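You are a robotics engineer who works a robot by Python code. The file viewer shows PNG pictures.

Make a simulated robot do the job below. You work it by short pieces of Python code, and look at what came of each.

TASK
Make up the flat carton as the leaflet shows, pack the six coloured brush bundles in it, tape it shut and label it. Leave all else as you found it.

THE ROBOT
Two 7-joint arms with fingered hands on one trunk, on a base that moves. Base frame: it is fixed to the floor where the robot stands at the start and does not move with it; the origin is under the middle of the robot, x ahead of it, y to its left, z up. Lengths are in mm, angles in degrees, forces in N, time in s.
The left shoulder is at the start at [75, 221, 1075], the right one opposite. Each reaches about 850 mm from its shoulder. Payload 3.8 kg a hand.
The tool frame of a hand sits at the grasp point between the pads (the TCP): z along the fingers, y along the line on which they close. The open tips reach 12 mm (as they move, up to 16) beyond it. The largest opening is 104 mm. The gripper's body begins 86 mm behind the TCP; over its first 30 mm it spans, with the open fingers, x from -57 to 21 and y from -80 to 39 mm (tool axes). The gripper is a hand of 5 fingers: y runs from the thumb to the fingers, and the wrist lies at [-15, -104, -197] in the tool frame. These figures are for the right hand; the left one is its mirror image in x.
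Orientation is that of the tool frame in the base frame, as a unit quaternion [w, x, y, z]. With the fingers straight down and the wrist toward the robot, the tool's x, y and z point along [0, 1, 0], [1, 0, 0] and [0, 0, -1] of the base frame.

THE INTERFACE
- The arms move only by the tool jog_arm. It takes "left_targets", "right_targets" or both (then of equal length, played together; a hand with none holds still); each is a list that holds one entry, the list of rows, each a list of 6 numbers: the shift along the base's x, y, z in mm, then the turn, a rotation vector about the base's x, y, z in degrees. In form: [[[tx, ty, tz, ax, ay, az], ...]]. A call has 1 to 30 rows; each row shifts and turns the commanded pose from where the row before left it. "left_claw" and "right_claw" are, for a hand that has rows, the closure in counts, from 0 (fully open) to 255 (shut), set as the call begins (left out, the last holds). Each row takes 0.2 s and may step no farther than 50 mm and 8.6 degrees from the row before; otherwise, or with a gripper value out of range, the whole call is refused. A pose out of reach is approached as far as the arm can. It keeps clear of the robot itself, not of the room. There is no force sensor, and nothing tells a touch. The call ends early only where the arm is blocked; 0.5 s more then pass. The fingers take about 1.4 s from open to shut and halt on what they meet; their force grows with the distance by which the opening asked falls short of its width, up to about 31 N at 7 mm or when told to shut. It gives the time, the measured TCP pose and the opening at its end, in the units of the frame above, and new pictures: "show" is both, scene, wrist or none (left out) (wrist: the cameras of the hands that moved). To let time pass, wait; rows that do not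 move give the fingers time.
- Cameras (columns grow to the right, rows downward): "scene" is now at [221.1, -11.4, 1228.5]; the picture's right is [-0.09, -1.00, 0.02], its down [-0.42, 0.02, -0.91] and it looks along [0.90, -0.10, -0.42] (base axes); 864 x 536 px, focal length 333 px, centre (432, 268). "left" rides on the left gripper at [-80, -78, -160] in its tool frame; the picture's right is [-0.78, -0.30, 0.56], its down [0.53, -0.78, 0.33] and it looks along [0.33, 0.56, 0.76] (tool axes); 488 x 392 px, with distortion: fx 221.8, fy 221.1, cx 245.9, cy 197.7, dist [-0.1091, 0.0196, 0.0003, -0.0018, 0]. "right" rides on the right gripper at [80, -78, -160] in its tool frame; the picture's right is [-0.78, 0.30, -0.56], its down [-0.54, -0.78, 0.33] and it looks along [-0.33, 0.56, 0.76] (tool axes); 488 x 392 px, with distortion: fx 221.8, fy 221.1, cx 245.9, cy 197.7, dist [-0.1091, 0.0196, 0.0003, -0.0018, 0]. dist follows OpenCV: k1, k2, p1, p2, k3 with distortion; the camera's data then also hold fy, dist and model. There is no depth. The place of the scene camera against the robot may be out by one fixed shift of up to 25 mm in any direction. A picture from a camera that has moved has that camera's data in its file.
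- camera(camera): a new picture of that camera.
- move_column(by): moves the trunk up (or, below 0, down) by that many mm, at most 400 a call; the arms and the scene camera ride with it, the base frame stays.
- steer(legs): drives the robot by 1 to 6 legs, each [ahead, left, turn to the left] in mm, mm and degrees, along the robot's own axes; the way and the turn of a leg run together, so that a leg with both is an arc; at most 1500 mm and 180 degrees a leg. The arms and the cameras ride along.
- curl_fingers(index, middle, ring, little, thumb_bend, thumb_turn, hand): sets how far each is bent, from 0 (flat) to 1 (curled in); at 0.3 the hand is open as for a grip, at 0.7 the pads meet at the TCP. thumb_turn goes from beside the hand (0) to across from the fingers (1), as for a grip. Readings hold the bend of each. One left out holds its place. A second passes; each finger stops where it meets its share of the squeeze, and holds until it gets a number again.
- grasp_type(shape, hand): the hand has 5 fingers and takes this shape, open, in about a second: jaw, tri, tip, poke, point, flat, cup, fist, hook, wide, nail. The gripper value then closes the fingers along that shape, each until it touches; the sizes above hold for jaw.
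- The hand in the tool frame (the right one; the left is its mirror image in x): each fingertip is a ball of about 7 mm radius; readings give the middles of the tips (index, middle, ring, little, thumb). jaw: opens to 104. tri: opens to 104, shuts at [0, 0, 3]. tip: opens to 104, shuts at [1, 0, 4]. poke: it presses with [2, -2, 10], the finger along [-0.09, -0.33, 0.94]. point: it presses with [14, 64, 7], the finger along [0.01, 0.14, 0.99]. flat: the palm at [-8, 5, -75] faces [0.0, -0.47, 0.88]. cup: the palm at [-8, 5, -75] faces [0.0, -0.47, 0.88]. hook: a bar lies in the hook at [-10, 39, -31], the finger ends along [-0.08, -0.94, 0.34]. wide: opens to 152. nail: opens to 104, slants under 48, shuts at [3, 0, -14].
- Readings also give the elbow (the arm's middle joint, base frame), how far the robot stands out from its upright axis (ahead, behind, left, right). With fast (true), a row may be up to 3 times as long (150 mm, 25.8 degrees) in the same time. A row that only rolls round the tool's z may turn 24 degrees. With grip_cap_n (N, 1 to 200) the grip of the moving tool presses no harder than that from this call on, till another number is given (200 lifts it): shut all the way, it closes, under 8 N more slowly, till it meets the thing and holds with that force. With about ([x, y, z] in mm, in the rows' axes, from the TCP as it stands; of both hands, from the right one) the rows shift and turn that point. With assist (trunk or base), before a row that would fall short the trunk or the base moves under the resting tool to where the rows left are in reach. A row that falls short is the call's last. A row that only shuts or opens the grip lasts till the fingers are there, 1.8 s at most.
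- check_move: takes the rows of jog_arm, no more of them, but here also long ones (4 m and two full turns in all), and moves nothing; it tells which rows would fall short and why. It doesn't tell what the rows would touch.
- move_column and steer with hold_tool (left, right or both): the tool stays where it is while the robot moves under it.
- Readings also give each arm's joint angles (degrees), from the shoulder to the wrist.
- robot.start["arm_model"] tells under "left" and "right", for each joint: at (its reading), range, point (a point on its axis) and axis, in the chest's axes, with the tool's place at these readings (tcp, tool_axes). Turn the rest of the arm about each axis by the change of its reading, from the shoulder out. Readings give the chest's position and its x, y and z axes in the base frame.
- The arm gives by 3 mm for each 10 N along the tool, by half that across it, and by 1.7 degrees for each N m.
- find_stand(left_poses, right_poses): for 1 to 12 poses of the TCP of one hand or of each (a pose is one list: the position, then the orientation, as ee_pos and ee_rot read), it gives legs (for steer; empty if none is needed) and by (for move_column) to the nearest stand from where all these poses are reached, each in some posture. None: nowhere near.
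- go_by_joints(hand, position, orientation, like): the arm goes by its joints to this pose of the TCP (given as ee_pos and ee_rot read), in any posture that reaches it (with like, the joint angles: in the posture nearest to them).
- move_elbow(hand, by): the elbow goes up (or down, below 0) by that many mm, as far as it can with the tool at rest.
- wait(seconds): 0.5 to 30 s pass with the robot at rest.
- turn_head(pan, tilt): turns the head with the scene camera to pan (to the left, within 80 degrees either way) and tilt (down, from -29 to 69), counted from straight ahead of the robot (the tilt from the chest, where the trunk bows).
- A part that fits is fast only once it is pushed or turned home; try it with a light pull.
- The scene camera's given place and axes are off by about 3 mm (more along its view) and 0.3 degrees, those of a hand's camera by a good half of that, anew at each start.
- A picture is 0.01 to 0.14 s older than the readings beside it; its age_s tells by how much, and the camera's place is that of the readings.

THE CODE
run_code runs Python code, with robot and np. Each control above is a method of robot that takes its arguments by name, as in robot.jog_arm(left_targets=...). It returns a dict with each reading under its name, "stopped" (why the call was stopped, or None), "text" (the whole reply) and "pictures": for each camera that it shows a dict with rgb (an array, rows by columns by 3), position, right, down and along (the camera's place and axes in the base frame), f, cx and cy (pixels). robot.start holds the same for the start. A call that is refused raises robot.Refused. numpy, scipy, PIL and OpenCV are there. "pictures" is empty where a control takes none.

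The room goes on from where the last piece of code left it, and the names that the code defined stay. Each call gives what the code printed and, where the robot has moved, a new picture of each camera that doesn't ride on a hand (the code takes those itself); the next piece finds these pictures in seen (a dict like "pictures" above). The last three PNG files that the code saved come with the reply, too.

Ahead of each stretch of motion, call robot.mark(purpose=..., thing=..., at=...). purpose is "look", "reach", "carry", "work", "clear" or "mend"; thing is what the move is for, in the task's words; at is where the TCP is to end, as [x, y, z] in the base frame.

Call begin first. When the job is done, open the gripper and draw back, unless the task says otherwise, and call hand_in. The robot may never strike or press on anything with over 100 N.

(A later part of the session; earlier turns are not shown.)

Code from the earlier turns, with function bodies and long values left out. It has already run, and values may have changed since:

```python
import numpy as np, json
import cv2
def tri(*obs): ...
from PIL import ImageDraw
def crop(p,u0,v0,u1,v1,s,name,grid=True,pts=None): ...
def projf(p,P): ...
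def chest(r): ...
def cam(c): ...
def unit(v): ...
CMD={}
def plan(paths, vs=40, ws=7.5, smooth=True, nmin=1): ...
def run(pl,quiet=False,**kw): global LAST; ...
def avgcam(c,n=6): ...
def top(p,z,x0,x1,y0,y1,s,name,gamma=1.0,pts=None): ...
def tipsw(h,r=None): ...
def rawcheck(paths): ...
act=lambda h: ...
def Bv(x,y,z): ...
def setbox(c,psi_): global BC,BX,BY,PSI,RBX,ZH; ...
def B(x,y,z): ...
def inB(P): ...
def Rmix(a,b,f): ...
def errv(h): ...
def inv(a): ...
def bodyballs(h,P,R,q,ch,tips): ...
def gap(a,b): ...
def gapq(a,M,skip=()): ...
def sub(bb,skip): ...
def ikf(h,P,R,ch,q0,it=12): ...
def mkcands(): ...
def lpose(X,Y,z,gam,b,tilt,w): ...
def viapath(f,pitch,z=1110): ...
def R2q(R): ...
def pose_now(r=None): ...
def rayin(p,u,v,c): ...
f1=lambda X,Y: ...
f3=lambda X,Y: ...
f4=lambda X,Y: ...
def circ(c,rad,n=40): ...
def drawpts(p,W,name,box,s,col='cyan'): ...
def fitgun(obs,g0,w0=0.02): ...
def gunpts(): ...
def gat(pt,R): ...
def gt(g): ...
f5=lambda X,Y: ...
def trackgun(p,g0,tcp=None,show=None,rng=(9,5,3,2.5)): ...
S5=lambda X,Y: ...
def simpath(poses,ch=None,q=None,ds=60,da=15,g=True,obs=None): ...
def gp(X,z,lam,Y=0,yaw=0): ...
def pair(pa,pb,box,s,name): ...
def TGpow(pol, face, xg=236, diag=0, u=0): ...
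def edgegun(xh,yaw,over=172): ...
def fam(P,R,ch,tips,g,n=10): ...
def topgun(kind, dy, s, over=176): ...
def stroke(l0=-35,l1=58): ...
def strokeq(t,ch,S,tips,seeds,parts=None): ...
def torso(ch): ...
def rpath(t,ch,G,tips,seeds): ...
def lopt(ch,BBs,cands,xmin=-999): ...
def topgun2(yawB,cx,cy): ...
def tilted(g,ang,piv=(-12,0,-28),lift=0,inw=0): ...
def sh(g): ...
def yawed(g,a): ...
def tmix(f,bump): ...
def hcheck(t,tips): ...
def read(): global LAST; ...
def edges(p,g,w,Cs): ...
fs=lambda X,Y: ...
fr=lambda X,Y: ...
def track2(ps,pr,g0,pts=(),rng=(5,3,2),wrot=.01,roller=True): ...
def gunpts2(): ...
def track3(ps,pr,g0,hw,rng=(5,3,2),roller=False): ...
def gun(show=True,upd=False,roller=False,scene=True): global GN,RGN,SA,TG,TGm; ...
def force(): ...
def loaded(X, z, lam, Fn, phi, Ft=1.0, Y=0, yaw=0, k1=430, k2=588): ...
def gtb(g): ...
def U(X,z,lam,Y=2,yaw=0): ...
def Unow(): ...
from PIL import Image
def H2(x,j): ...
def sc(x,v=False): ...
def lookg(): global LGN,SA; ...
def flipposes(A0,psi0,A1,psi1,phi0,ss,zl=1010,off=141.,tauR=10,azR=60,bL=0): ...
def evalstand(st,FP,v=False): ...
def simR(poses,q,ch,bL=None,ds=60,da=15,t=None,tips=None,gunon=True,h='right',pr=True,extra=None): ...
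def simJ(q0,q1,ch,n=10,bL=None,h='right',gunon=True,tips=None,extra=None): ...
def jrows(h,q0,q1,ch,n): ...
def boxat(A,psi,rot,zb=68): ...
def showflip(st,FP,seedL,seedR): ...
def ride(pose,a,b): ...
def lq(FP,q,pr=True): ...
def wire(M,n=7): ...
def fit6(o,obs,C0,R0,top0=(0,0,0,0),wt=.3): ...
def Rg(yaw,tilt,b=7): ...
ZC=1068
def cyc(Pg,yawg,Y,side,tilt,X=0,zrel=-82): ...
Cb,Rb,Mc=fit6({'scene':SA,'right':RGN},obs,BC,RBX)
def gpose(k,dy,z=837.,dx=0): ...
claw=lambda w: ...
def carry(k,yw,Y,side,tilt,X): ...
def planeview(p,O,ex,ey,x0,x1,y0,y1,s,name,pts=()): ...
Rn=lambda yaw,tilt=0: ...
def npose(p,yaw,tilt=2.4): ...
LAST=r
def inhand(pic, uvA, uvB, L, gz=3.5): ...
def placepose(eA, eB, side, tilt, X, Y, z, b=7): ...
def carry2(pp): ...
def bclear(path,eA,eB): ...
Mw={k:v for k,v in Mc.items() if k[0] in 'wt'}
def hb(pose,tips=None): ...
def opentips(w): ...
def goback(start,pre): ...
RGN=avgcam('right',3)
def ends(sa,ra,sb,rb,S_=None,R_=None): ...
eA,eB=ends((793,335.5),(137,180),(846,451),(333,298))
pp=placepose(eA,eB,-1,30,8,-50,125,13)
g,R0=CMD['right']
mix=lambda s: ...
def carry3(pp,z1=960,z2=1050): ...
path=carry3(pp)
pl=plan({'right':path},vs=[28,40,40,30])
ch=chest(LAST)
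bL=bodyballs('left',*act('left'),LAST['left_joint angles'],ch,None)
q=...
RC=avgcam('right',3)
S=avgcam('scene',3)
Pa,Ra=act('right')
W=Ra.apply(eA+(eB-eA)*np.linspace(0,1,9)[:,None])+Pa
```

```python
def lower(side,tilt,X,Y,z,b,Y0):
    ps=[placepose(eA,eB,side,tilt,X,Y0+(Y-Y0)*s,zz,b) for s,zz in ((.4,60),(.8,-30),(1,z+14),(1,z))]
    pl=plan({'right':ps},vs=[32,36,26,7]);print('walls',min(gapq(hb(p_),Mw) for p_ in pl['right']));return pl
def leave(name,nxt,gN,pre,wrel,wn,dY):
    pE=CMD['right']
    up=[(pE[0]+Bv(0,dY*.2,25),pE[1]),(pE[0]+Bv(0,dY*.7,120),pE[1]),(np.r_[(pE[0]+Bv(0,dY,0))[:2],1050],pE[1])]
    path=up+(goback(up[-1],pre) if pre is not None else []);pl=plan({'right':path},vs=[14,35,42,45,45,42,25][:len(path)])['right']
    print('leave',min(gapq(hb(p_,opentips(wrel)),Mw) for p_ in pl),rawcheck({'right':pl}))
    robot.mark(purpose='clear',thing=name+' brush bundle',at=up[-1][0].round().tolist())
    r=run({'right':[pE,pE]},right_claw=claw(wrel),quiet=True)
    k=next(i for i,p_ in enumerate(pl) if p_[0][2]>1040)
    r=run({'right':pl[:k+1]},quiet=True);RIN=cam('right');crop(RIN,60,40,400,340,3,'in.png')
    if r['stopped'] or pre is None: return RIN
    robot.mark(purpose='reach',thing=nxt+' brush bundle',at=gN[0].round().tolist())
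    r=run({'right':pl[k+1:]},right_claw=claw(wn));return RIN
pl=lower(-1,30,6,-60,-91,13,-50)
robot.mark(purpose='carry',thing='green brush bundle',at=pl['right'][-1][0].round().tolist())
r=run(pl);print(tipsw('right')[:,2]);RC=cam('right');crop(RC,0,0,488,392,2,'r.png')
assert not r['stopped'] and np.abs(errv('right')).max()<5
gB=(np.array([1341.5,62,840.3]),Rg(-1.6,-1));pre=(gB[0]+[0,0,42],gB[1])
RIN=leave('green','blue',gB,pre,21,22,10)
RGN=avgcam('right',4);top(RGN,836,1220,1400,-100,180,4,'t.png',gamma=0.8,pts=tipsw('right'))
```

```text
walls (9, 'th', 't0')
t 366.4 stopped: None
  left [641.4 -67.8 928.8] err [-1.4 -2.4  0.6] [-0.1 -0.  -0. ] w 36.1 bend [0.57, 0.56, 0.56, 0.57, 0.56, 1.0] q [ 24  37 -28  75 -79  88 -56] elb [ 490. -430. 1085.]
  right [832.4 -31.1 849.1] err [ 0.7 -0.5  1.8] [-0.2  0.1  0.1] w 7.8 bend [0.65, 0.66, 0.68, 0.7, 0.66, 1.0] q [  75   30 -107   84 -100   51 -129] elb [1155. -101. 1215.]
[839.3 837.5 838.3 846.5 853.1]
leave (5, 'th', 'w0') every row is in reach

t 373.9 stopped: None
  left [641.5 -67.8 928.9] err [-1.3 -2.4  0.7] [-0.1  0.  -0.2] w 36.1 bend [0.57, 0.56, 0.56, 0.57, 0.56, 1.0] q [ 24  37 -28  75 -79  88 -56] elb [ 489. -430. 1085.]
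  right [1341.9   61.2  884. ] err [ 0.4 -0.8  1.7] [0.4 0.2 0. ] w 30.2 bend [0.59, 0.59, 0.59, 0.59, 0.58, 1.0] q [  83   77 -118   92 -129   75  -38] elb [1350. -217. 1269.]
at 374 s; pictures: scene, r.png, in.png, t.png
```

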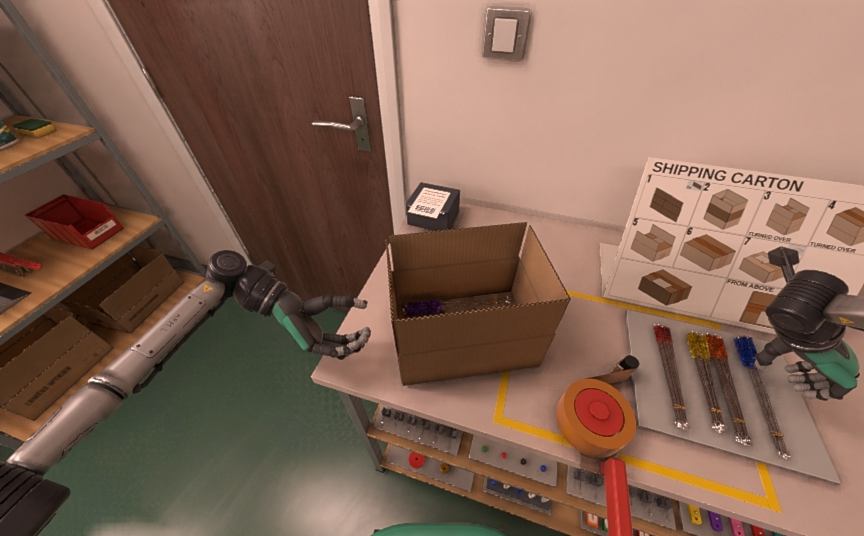

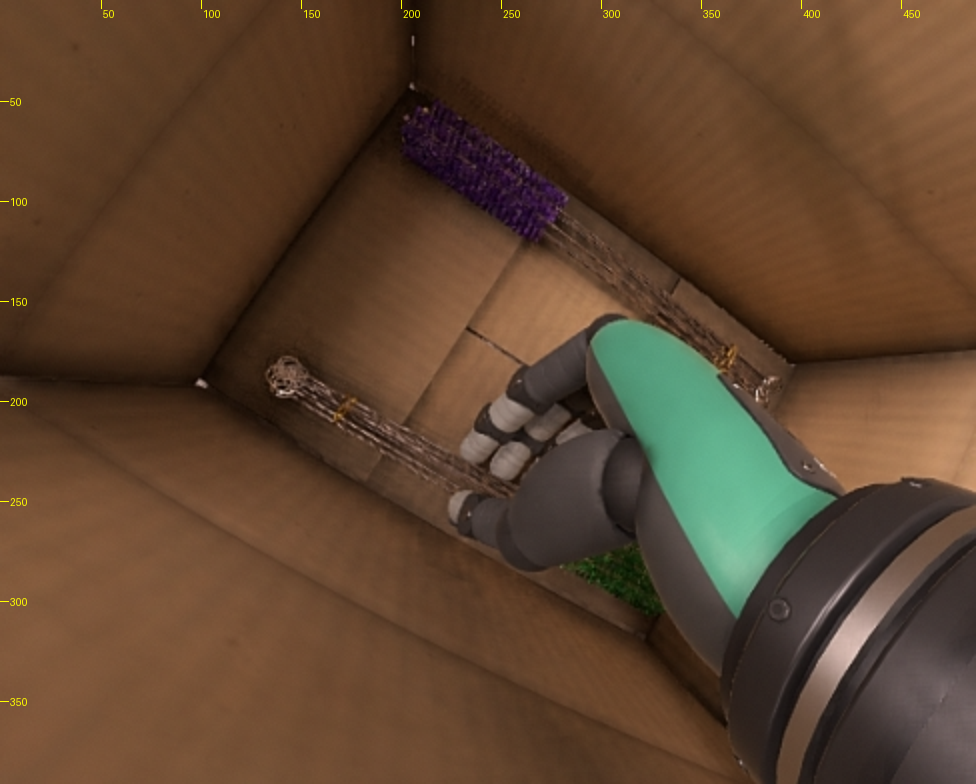

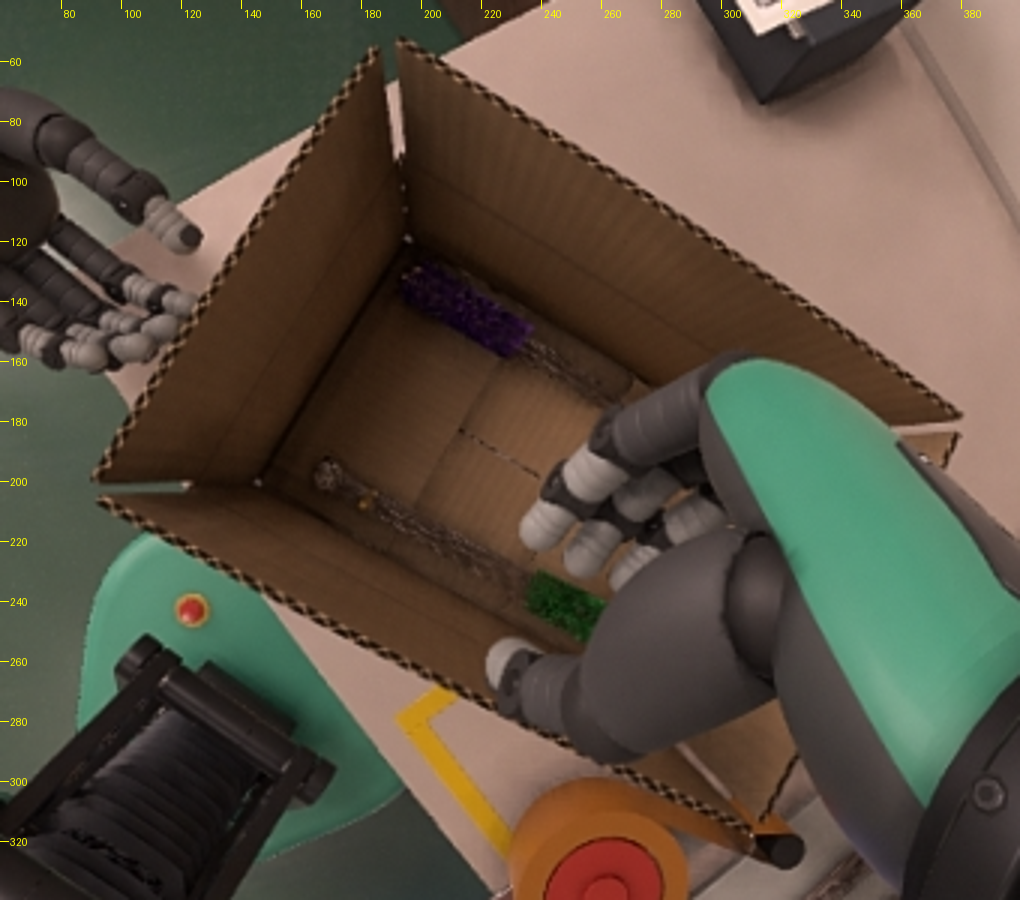

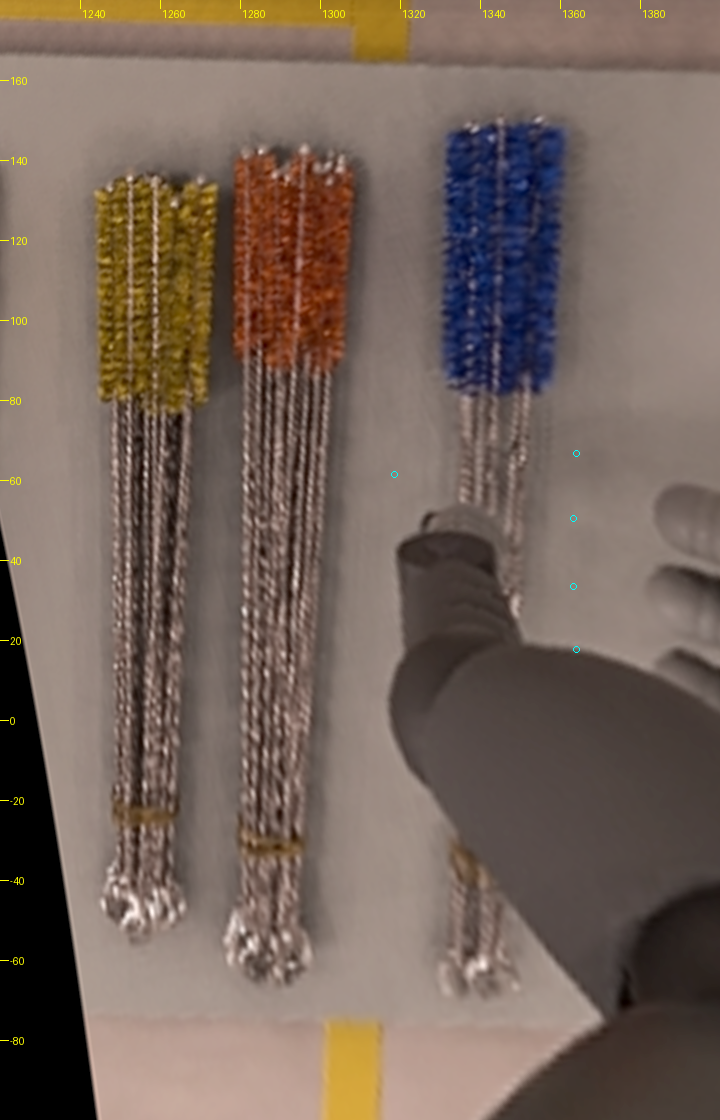

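```python
RTR=RGN
def pick(name,g,slot,mid=None):
    robot.mark(purpose='reach',thing=name+' brush bundle',at=g[0].round().tolist())
    r=run(plan({'right':[(g[0]+[0,0,12],g[1]),g]},vs=[16,7]),quiet=True);print(tipsw('right').round(1),errv('right'))
    r=run({'right':[g]},right_claw=255,grip_cap_n=12,quiet=True);print(tipsw('right').round(1),r['right_gripper_width'])
    if r['right_gripper_width']<4: return r
    robot.mark(purpose='carry',thing=name+' brush bundle',at=slot.round().tolist())
    return run(plan({'right':[(g[0]+[0,0,16],g[1]),(g[0]+[0,0,45],g[1])]},vs=[8,15]))
gB=(np.array([1342.5,62,840.0]),Rg(-1.6,-1))
r=pick('blue',gB,B(0,-30,-88))
RGN=avgcam('right',3);crop(RGN,0,0,488,392,2.5,'r.png');S=avgcam('scene',4);crop(S,700,280,864,480,6,'s2.png');print(LAST['right_fingertips'])
```

```text
[[1364.6   66.9  838.8]
 [1364.    50.7  836.4]
 [1363.8   33.6  838.8]
 [1364.6   17.8  848.5]
 [1319.3   61.6  837.8]] [-0.1 -0.6  1.6]
[[1354.6   67.9  838.3]
 [1353.9   50.7  836.7]
 [1350.7   33.4  837.7]
 [1349.7   16.9  849.5]
 [1325.    62.5  837.7]] 13.7
t 377.8 stopped: None
  left [641.5 -67.8 928.9] err [-1.3 -2.4  0.7] [-0.1 -0.  -0. ] w 36.1 bend [0.57, 0.56, 0.56, 0.57, 0.56, 1.0] q [ 24  37 -28  75 -79  88 -56] elb [ 489. -430. 1085.]
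  right [1341.    61.   886.1] err [-1.5 -1.   1.1] [0.4 0.2 0.2] w 12.1 bend [0.65, 0.67, 0.69, 0.7, 0.64, 1.0] q [  82   77 -117   92 -130   76  -38] elb [1352. -216. 1269.]
[[5.4, 13.2, 3.9], [-10.8, 12.1, 3.5], [-27.9, 9.3, 0.3], [-42.8, 8.9, -13.5], [1.1, -15.0, 2.9]]
at 378 s; pictures: scene, r.png, s2.png
```

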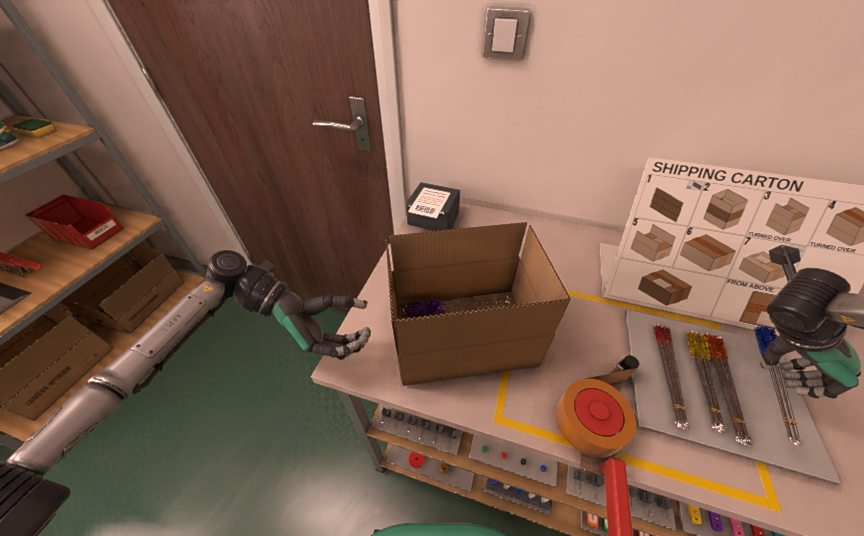

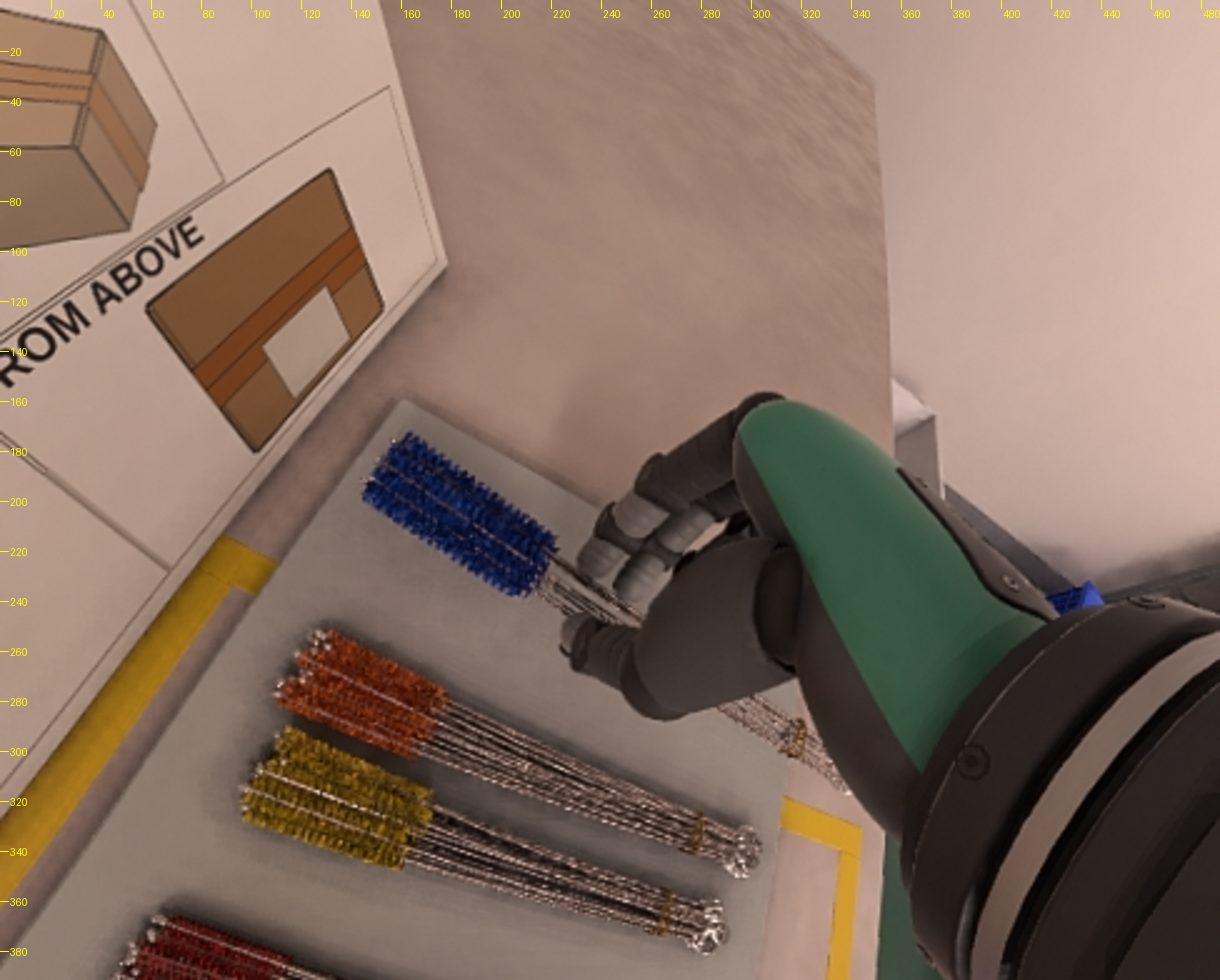

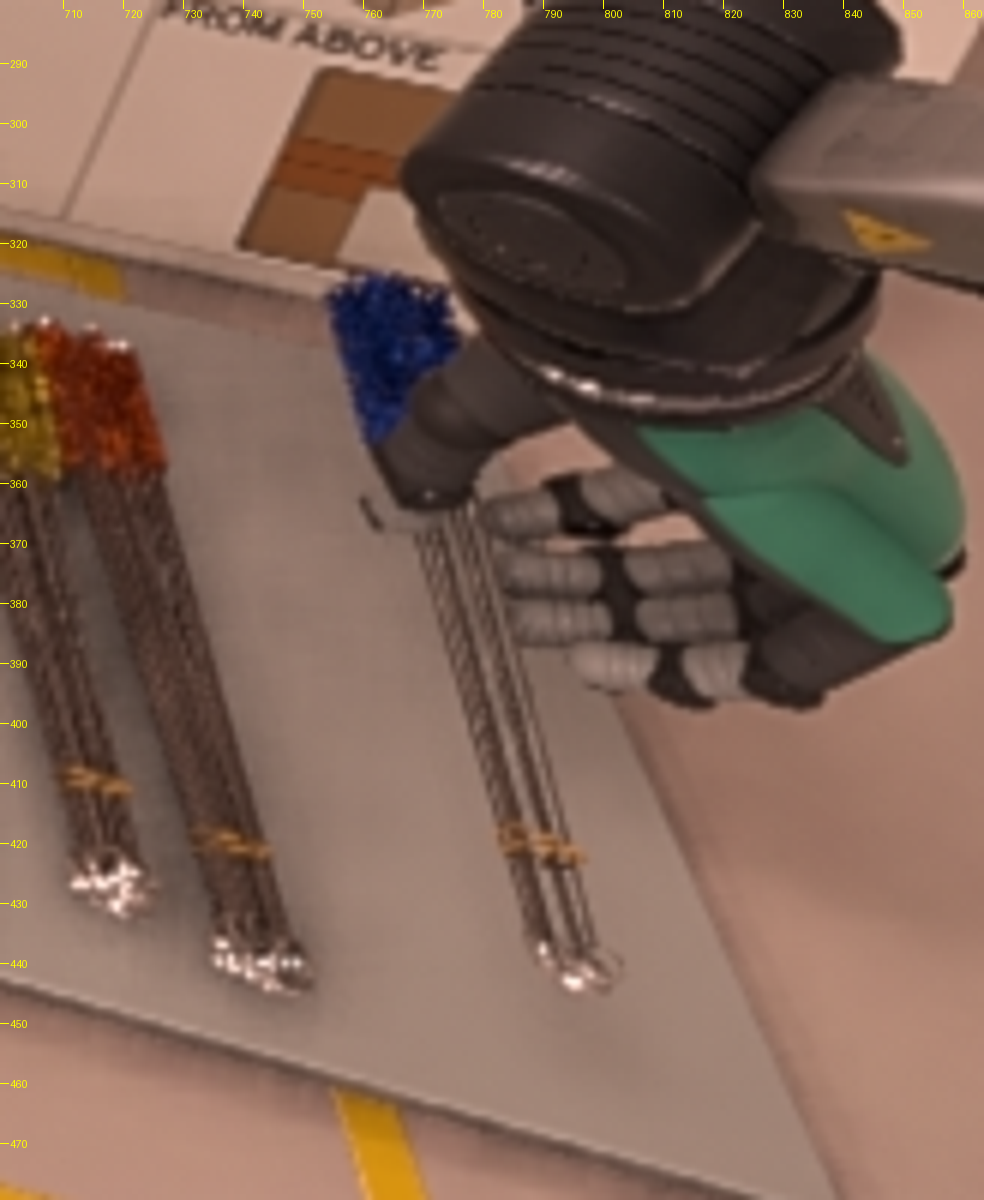

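```python
eA,eK=ends((763,327),(153,184),(789.5,420),(317,295));eB=eK+unit(eK-eA)*32;print(eA,eB)
def level(side,tilt):
    bs=np.arange(0,22,.5);d=[abs(np.diff(placepose(eA,eB,side,tilt,0,0,0,b)[1].apply([eA,eB])[:,2])[0]) for b in bs];return bs[int(np.argmin(d))]
b=level(-1,20);print('b',b)
pp=placepose(eA,eB,-1,20,-6,-28,128,b);pl=plan({'right':carry3(pp)},vs=[28,40,40,30])
c_=bclear([CMD['right']]+pl['right'],eA,eB);print(c_,min(gapq(hb(p_),Mw) for p_ in pl['right']),len(pl['right']))
t_=rawcheck(pl);print(t_)
p1=placepose(eA,eB,-1,20,-8,-30,-90,b);print(inB(p1[1].apply([eA,eB])+p1[0]).round().tolist(),'tips',inB(p1[1].apply(np.array(LAST['right_fingertips']))+p1[0]).round().tolist(),gapq(hb(p1),Mw))
assert c_[0]>8 and 'every row' in t_
r=run(pl);RC=avgcam('right',3);S=avgcam('scene',3)
def showb():
    Pa,Ra=act('right');W=Ra.apply(eA+(eB-eA)*np.linspace(0,1,9)[:,None])+Pa
    drawpts(RC,np.vstack([W]+[Mc[k] for k in Mw]),'r.png',(0,0,488,392),2.5);drawpts(S,W,'s2.png',(340,160,640,400),4)
showb()
```

```text
[1352.1  146.6  882.3] [0.3, 0.3] [1325.3  -34.5  882.5] [0.6, 0.6] 183.0
[84.7  8.9 14.9] [-127.   -17.3  -13.1]
b 10.0
(23, 'b', 't1') (42, 'f0', 't1') 21
every row is in reach

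[[-116.0, -30.0, -90.0], [100.0, -30.0, -90.0]] tips [[-37.0, -17.0, -94.0], [-20.0, -16.0, -96.0], [-3.0, -17.0, -95.0], [14.0, -11.0, -85.0], [-29.0, -42.0, -85.0]] (2, 'wrist', 't0')
t 382.5 stopped: None
  left [641.4 -67.9 928.9] err [-1.4 -2.5  0.7] [-0.1 -0.  -0. ] w 36.1 bend [0.57, 0.56, 0.56, 0.57, 0.56, 1.0] q [ 24  37 -27  76 -79  88 -55] elb [ 486. -434. 1082.]
  right [ 792.6  -13.  1062.7] err [-1.2 -0.1  0.6] [-0.2  0.1 -0.3] w 12.2 bend [0.67, 0.67, 0.68, 0.7, 0.64, 1.0] q [  97   34  -99  100  -95   66 -122] elb [1170.  -92. 1315.]
at 382 s; pictures: scene, r.png, s2.png
```

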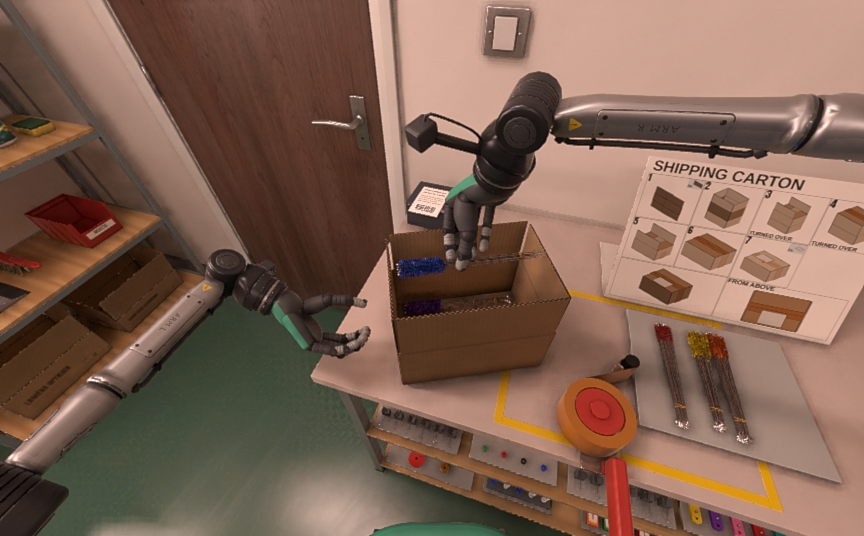

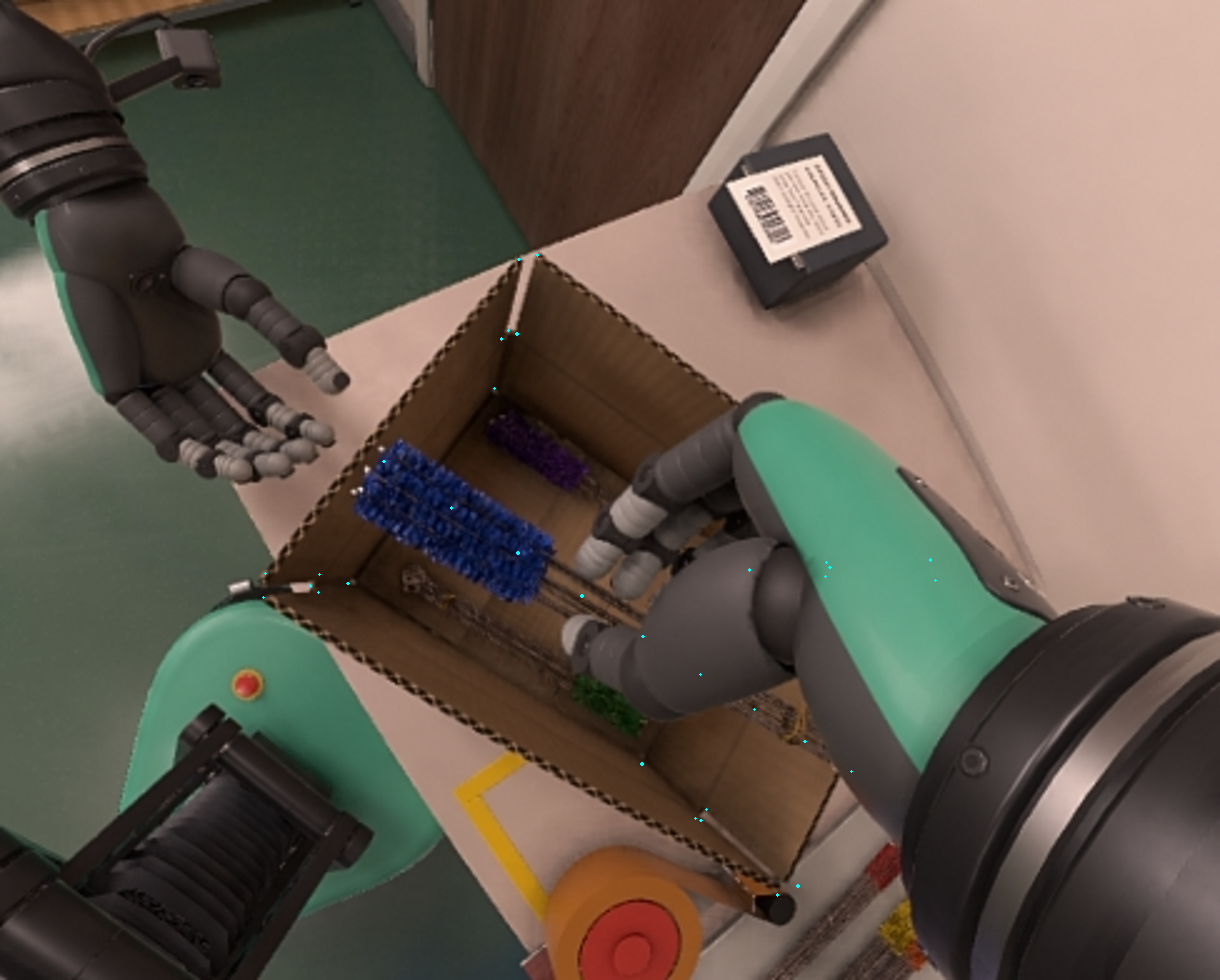

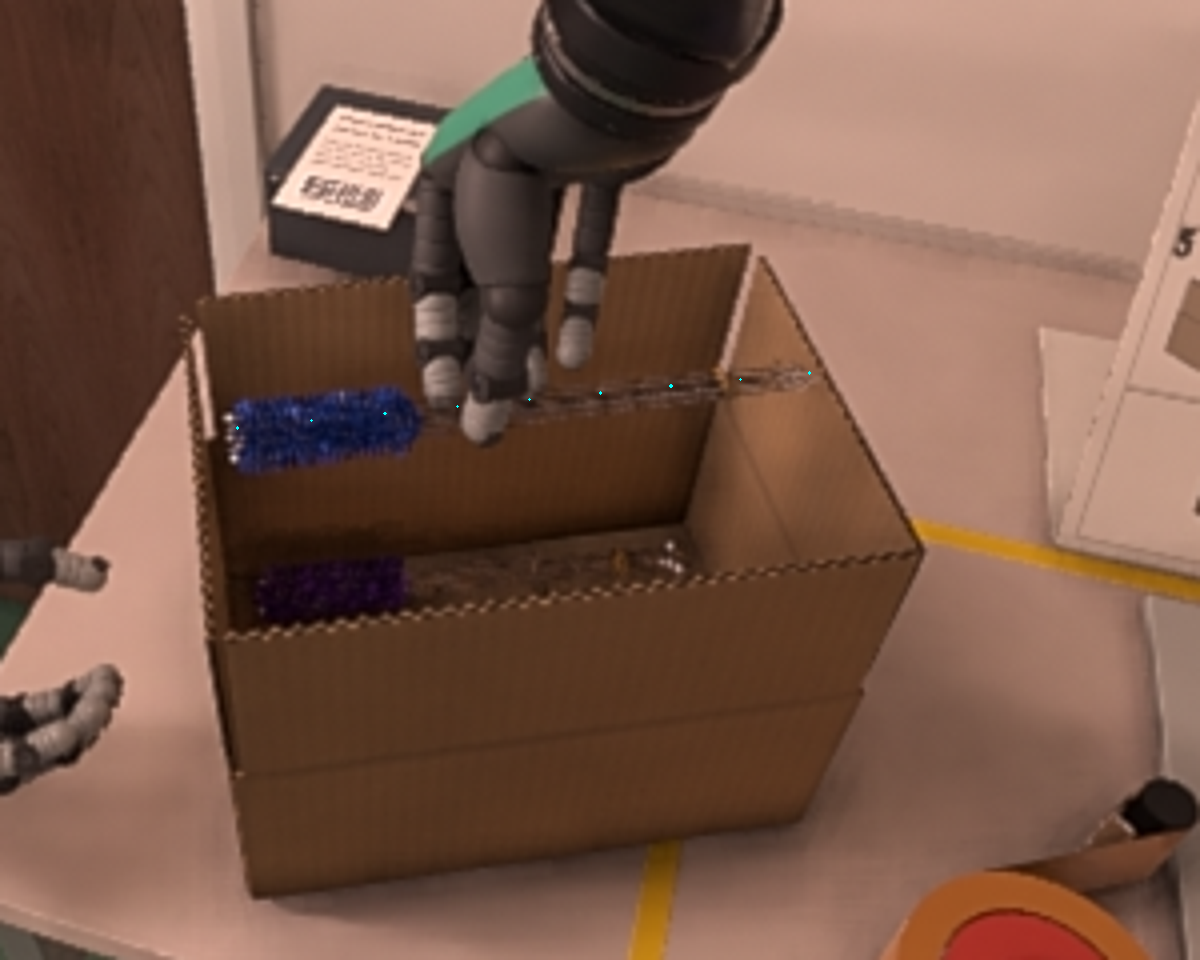

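```python
def boxtop(p,z,name,s=3.5,gamma=.6,X=(-150,150),Y=(-110,110)):
    W=int((X[1]-X[0])*s);H=int((Y[1]-Y[0])*s);A,Bb=np.meshgrid(X[0]+(np.arange(W)+.5)/s,Y[1]-(np.arange(H)+.5)/s)
    P=B(0,0,z-ZH)+A.ravel()[:,None]*BX+Bb.ravel()[:,None]*BY
    uv=projf(p,P).reshape(H,W,2).astype(np.float32);o=cv2.remap(p['rgb'],uv[...,0],uv[...,1],cv2.INTER_CUBIC);o=(255*(o/255.)**gamma).astype(np.uint8)
    im=Image.fromarray(o);d=ImageDraw.Draw(im)
    for x in range(int(X[0]//20+1)*20,int(X[1]),20): d.line([((x-X[0])*s,0),((x-X[0])*s,8)],fill='yellow');d.text(((x-X[0])*s+2,8),str(x),fill='yellow')
    for y in range(int(Y[0]//20+1)*20,int(Y[1]),20): d.line([(0,(Y[1]-y)*s),(8,(Y[1]-y)*s)],fill='yellow');d.text((10,(Y[1]-y)*s-5),str(y),fill='yellow')
    im.save(name)
boxtop(RC,834,'b1.png');boxtop(RIN,834,'b2.png')
```

```text
at 382 s; pictures: b1.png, b2.png
```

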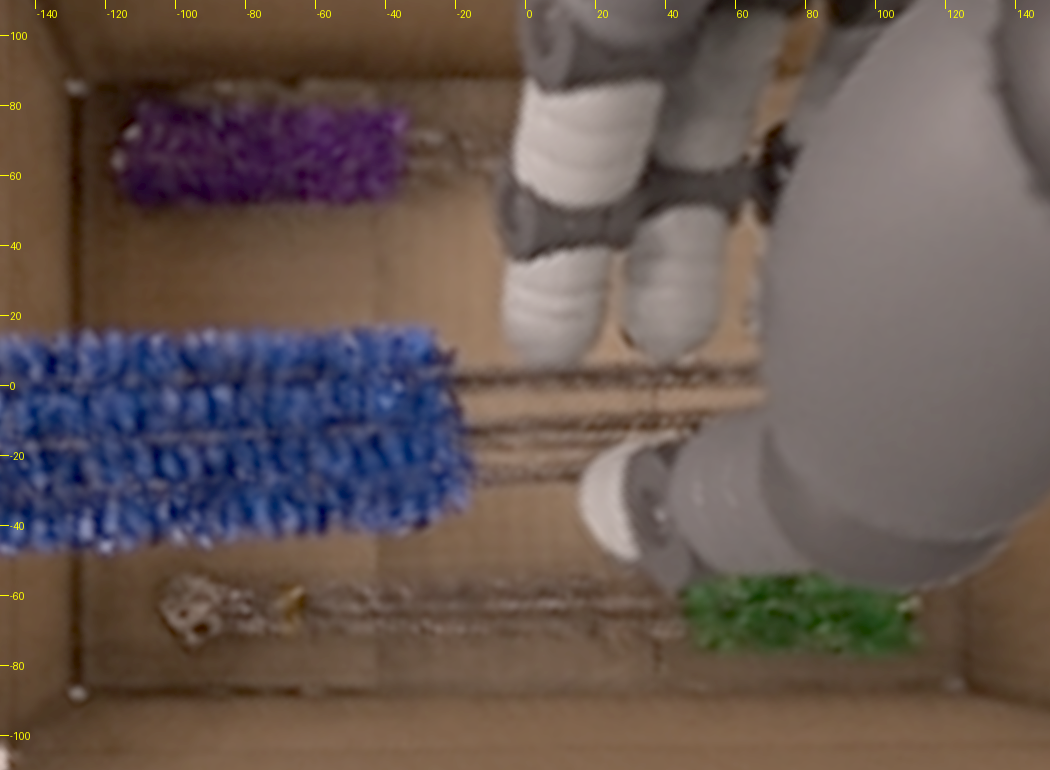

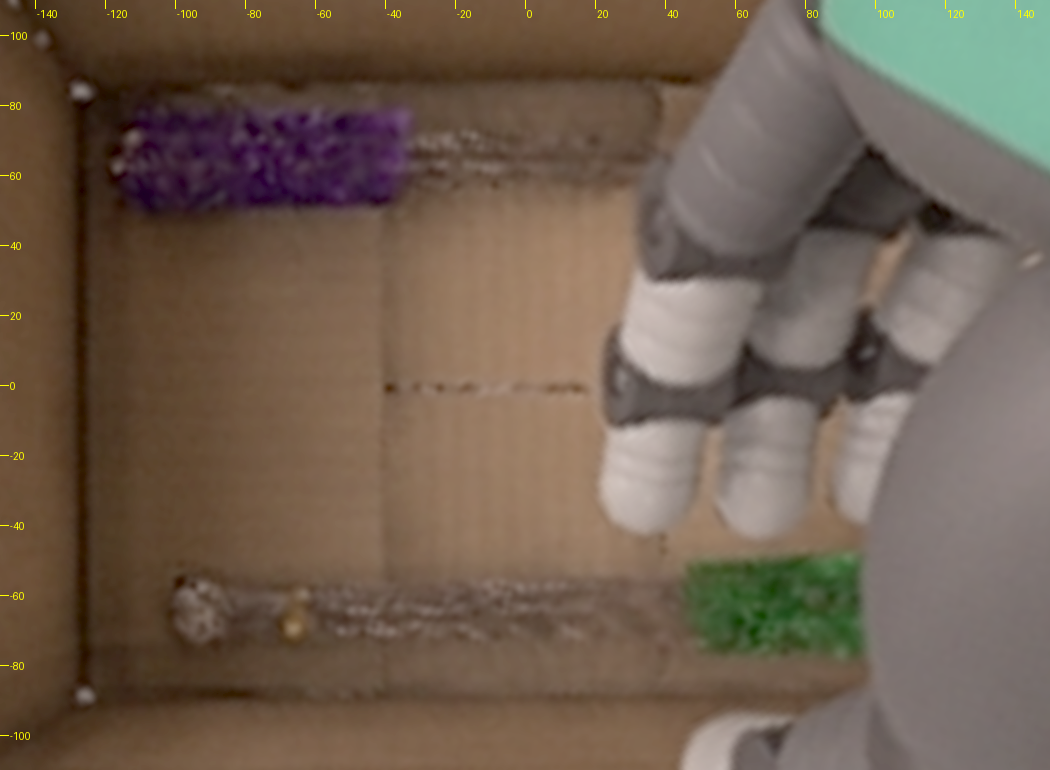

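```python
pl=lower(-1,27,-7,-35,-91,10,-28)
robot.mark(purpose='carry',thing='blue brush bundle',at=pl['right'][-1][0].round().tolist())
r=run(pl);print(tipsw('right')[:,2]);RC=cam('right')
assert not r['stopped'] and np.abs(errv('right')).max()<5
gO=(np.array([1295,64,839.8]),Rg(-2,-1,5));pre=(gO[0]+[-1,0,42],gO[1])
RIN=leave('blue','orange',gO,pre,20,21,8);boxtop(RIN,834,'in.png')
RGN=avgcam('right',4);top(RGN,837,1170,1350,-100,180,4,'t.png',gamma=0.8,pts=tipsw('right'));print(tipsw('right').round(1))
```

```text
walls (20, 'wrist', 't0')
t 384.8 stopped: None
  left [641.4 -68.  928.9] err [-1.4 -2.6  0.7] [-0.1 -0.  -0. ] w 36.1 bend [0.57, 0.56, 0.56, 0.57, 0.56, 1.0] q [ 24  37 -28  75 -80  88 -56] elb [ 491. -433. 1087.]
  right [794.3 -17.1 843.9] err [-1.2  2.3  1.5] [-0.3  0.4 -0.1] w 11.5 bend [0.66, 0.66, 0.68, 0.7, 0.64, 1.0] q [  75   23 -108   77 -102   50 -129] elb [1121.  -98. 1209.]
[835.4 833.6 835.  844.7 849. ]
leave (22, 'f0', 't1') every row is in reach

t 392.5 stopped: None
  left [641.4 -67.8 928.9] err [-1.4 -2.4  0.7] [-0.1  0.  -0.2] w 36.1 bend [0.57, 0.56, 0.56, 0.57, 0.56, 1.0] q [ 24  37 -28  75 -80  88 -56] elb [ 490. -430. 1086.]
  right [1292.9   63.5  882.4] err [-1.1 -0.5  0.6] [ 0.  -0.1  0.2] w 25.0 bend [0.59, 0.59, 0.59, 0.59, 0.61, 1.0] q [  86   70 -121   92 -125   80  -34] elb [1329. -187. 1268.]
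[[1314.5   68.7  879.4]
 [1313.3   52.1  877.9]
 [1312.5   34.6  879.8]
 [1315.7   20.4  891.6]
 [1271.1   64.9  879. ]]
at 392 s; pictures: scene, in.png, t.png
```

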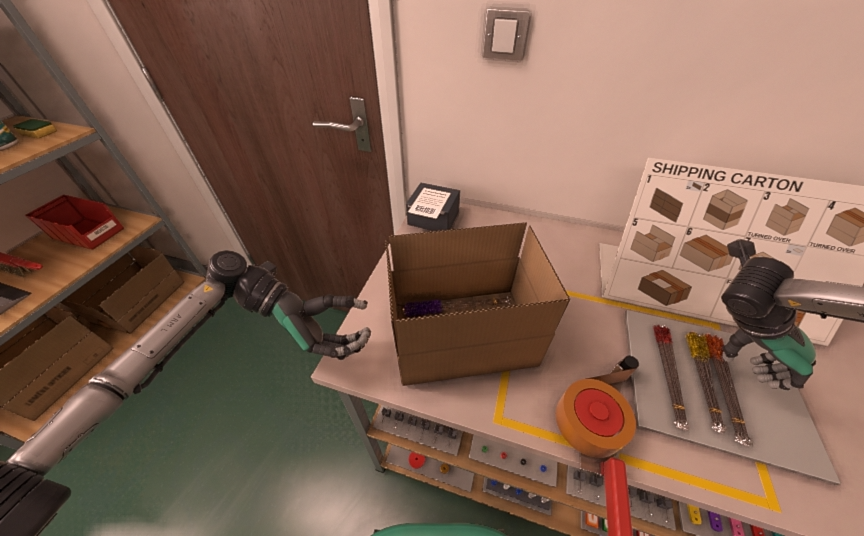

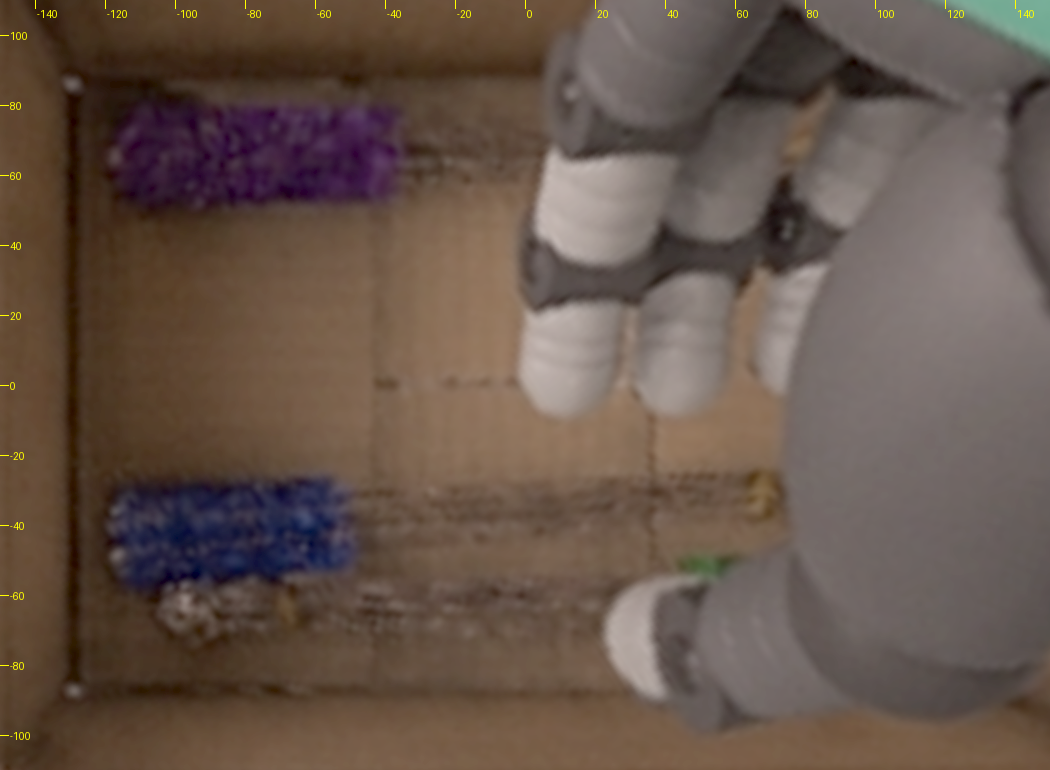

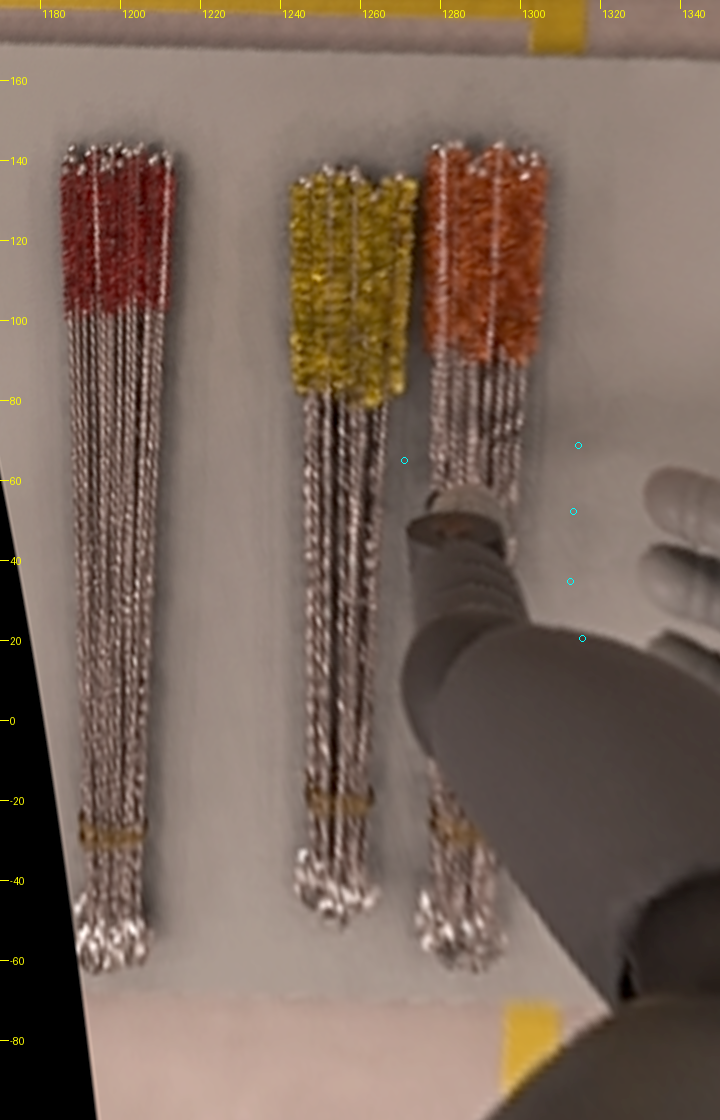

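```python
RTR=RGN
gO=(np.array([1298,63,839.8]),Rg(-2,-1,5))
robot.mark(purpose='reach',thing='orange brush bundle',at=gO[0].round().tolist())
r=run(plan({'right':[(np.array([1295,63,856.]),gO[1]),(np.array([1295.5,63,848.]),gO[1]),gO]},vs=[14,5,4]));print(tipsw('right').round(1))
RGN=cam('right');top(RGN,837,1170,1350,-100,180,4,'t.png',gamma=0.8,pts=tipsw('right'))
if tipsw('right')[4,2]<841:
    r=run({'right':[gO]},right_claw=255,grip_cap_n=12,quiet=True);print(tipsw('right').round(1),r['right_gripper_width'])
    if r['right_gripper_width']>4:
        robot.mark(purpose='carry',thing='orange brush bundle',at=B(0,-10,-85).round().tolist())
        r=run(plan({'right':[(gO[0]+[0,0,16],gO[1]),(gO[0]+[0,0,45],gO[1])]},vs=[8,15]))
RGN=avgcam('right',3);crop(RGN,0,0,488,392,2.5,'r.png');S=avgcam('scene',4);crop(S,660,280,824,480,6,'s2.png');print(LAST['right_fingertips'])
```

```text
t 394.1 stopped: None
  left [641.2 -68.3 929. ] err [-1.6 -2.9  0.8] [ 0.1 -0.  -0.1] w 36.1 bend [0.57, 0.56, 0.56, 0.57, 0.56, 1.0] q [ 24  37 -28  75 -80  88 -56] elb [ 490. -430. 1086.]
  right [1297.1   62.7  841.3] err [-0.9 -0.3  1.5] [ 0.  -0.1  0.1] w 25.8 bend [0.59, 0.6, 0.59, 0.59, 0.6, 1.0] q [  80   66 -122   86 -125   74  -32] elb [1315. -178. 1252.]
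[[1318.7   67.9  838.3]
 [1317.5   51.3  836.8]
 [1316.7   33.8  838.7]
 [1319.8   19.6  850.5]
 [1275.3   64.1  837.9]]
[[1312.3   69.2  836.7]
 [1311.3   51.6  837.1]
 [1310.1   35.   838. ]
 [1311.9   19.7  850.4]
 [1279.9   63.7  837.4]] 13.5
t 396.1 stopped: None
  left [641.5 -67.9 929. ] err [-1.3 -2.5  0.8] [ 0.   0.  -0.1] w 36.1 bend [0.57, 0.56, 0.56, 0.57, 0.56, 1.0] q [ 24  37 -28  75 -80  88 -56] elb [ 490. -430. 1086.]
  right [1298.    63.7  886.1] err [0.  0.7 1.3] [0.1 0.  0.2] w 14.5 bend [0.63, 0.65, 0.66, 0.69, 0.64, 1.0] q [  87   71 -122   92 -125   80  -35] elb [1333. -190. 1276.]
[[6.2, 14.8, 4.7], [-11.5, 14.4, 3.6], [-27.2, 11.9, 1.2], [-43.5, 10.8, -12.7], [1.3, -16.4, 3.3]]
at 396 s; pictures: scene, t.png, r.png, s2.png
```

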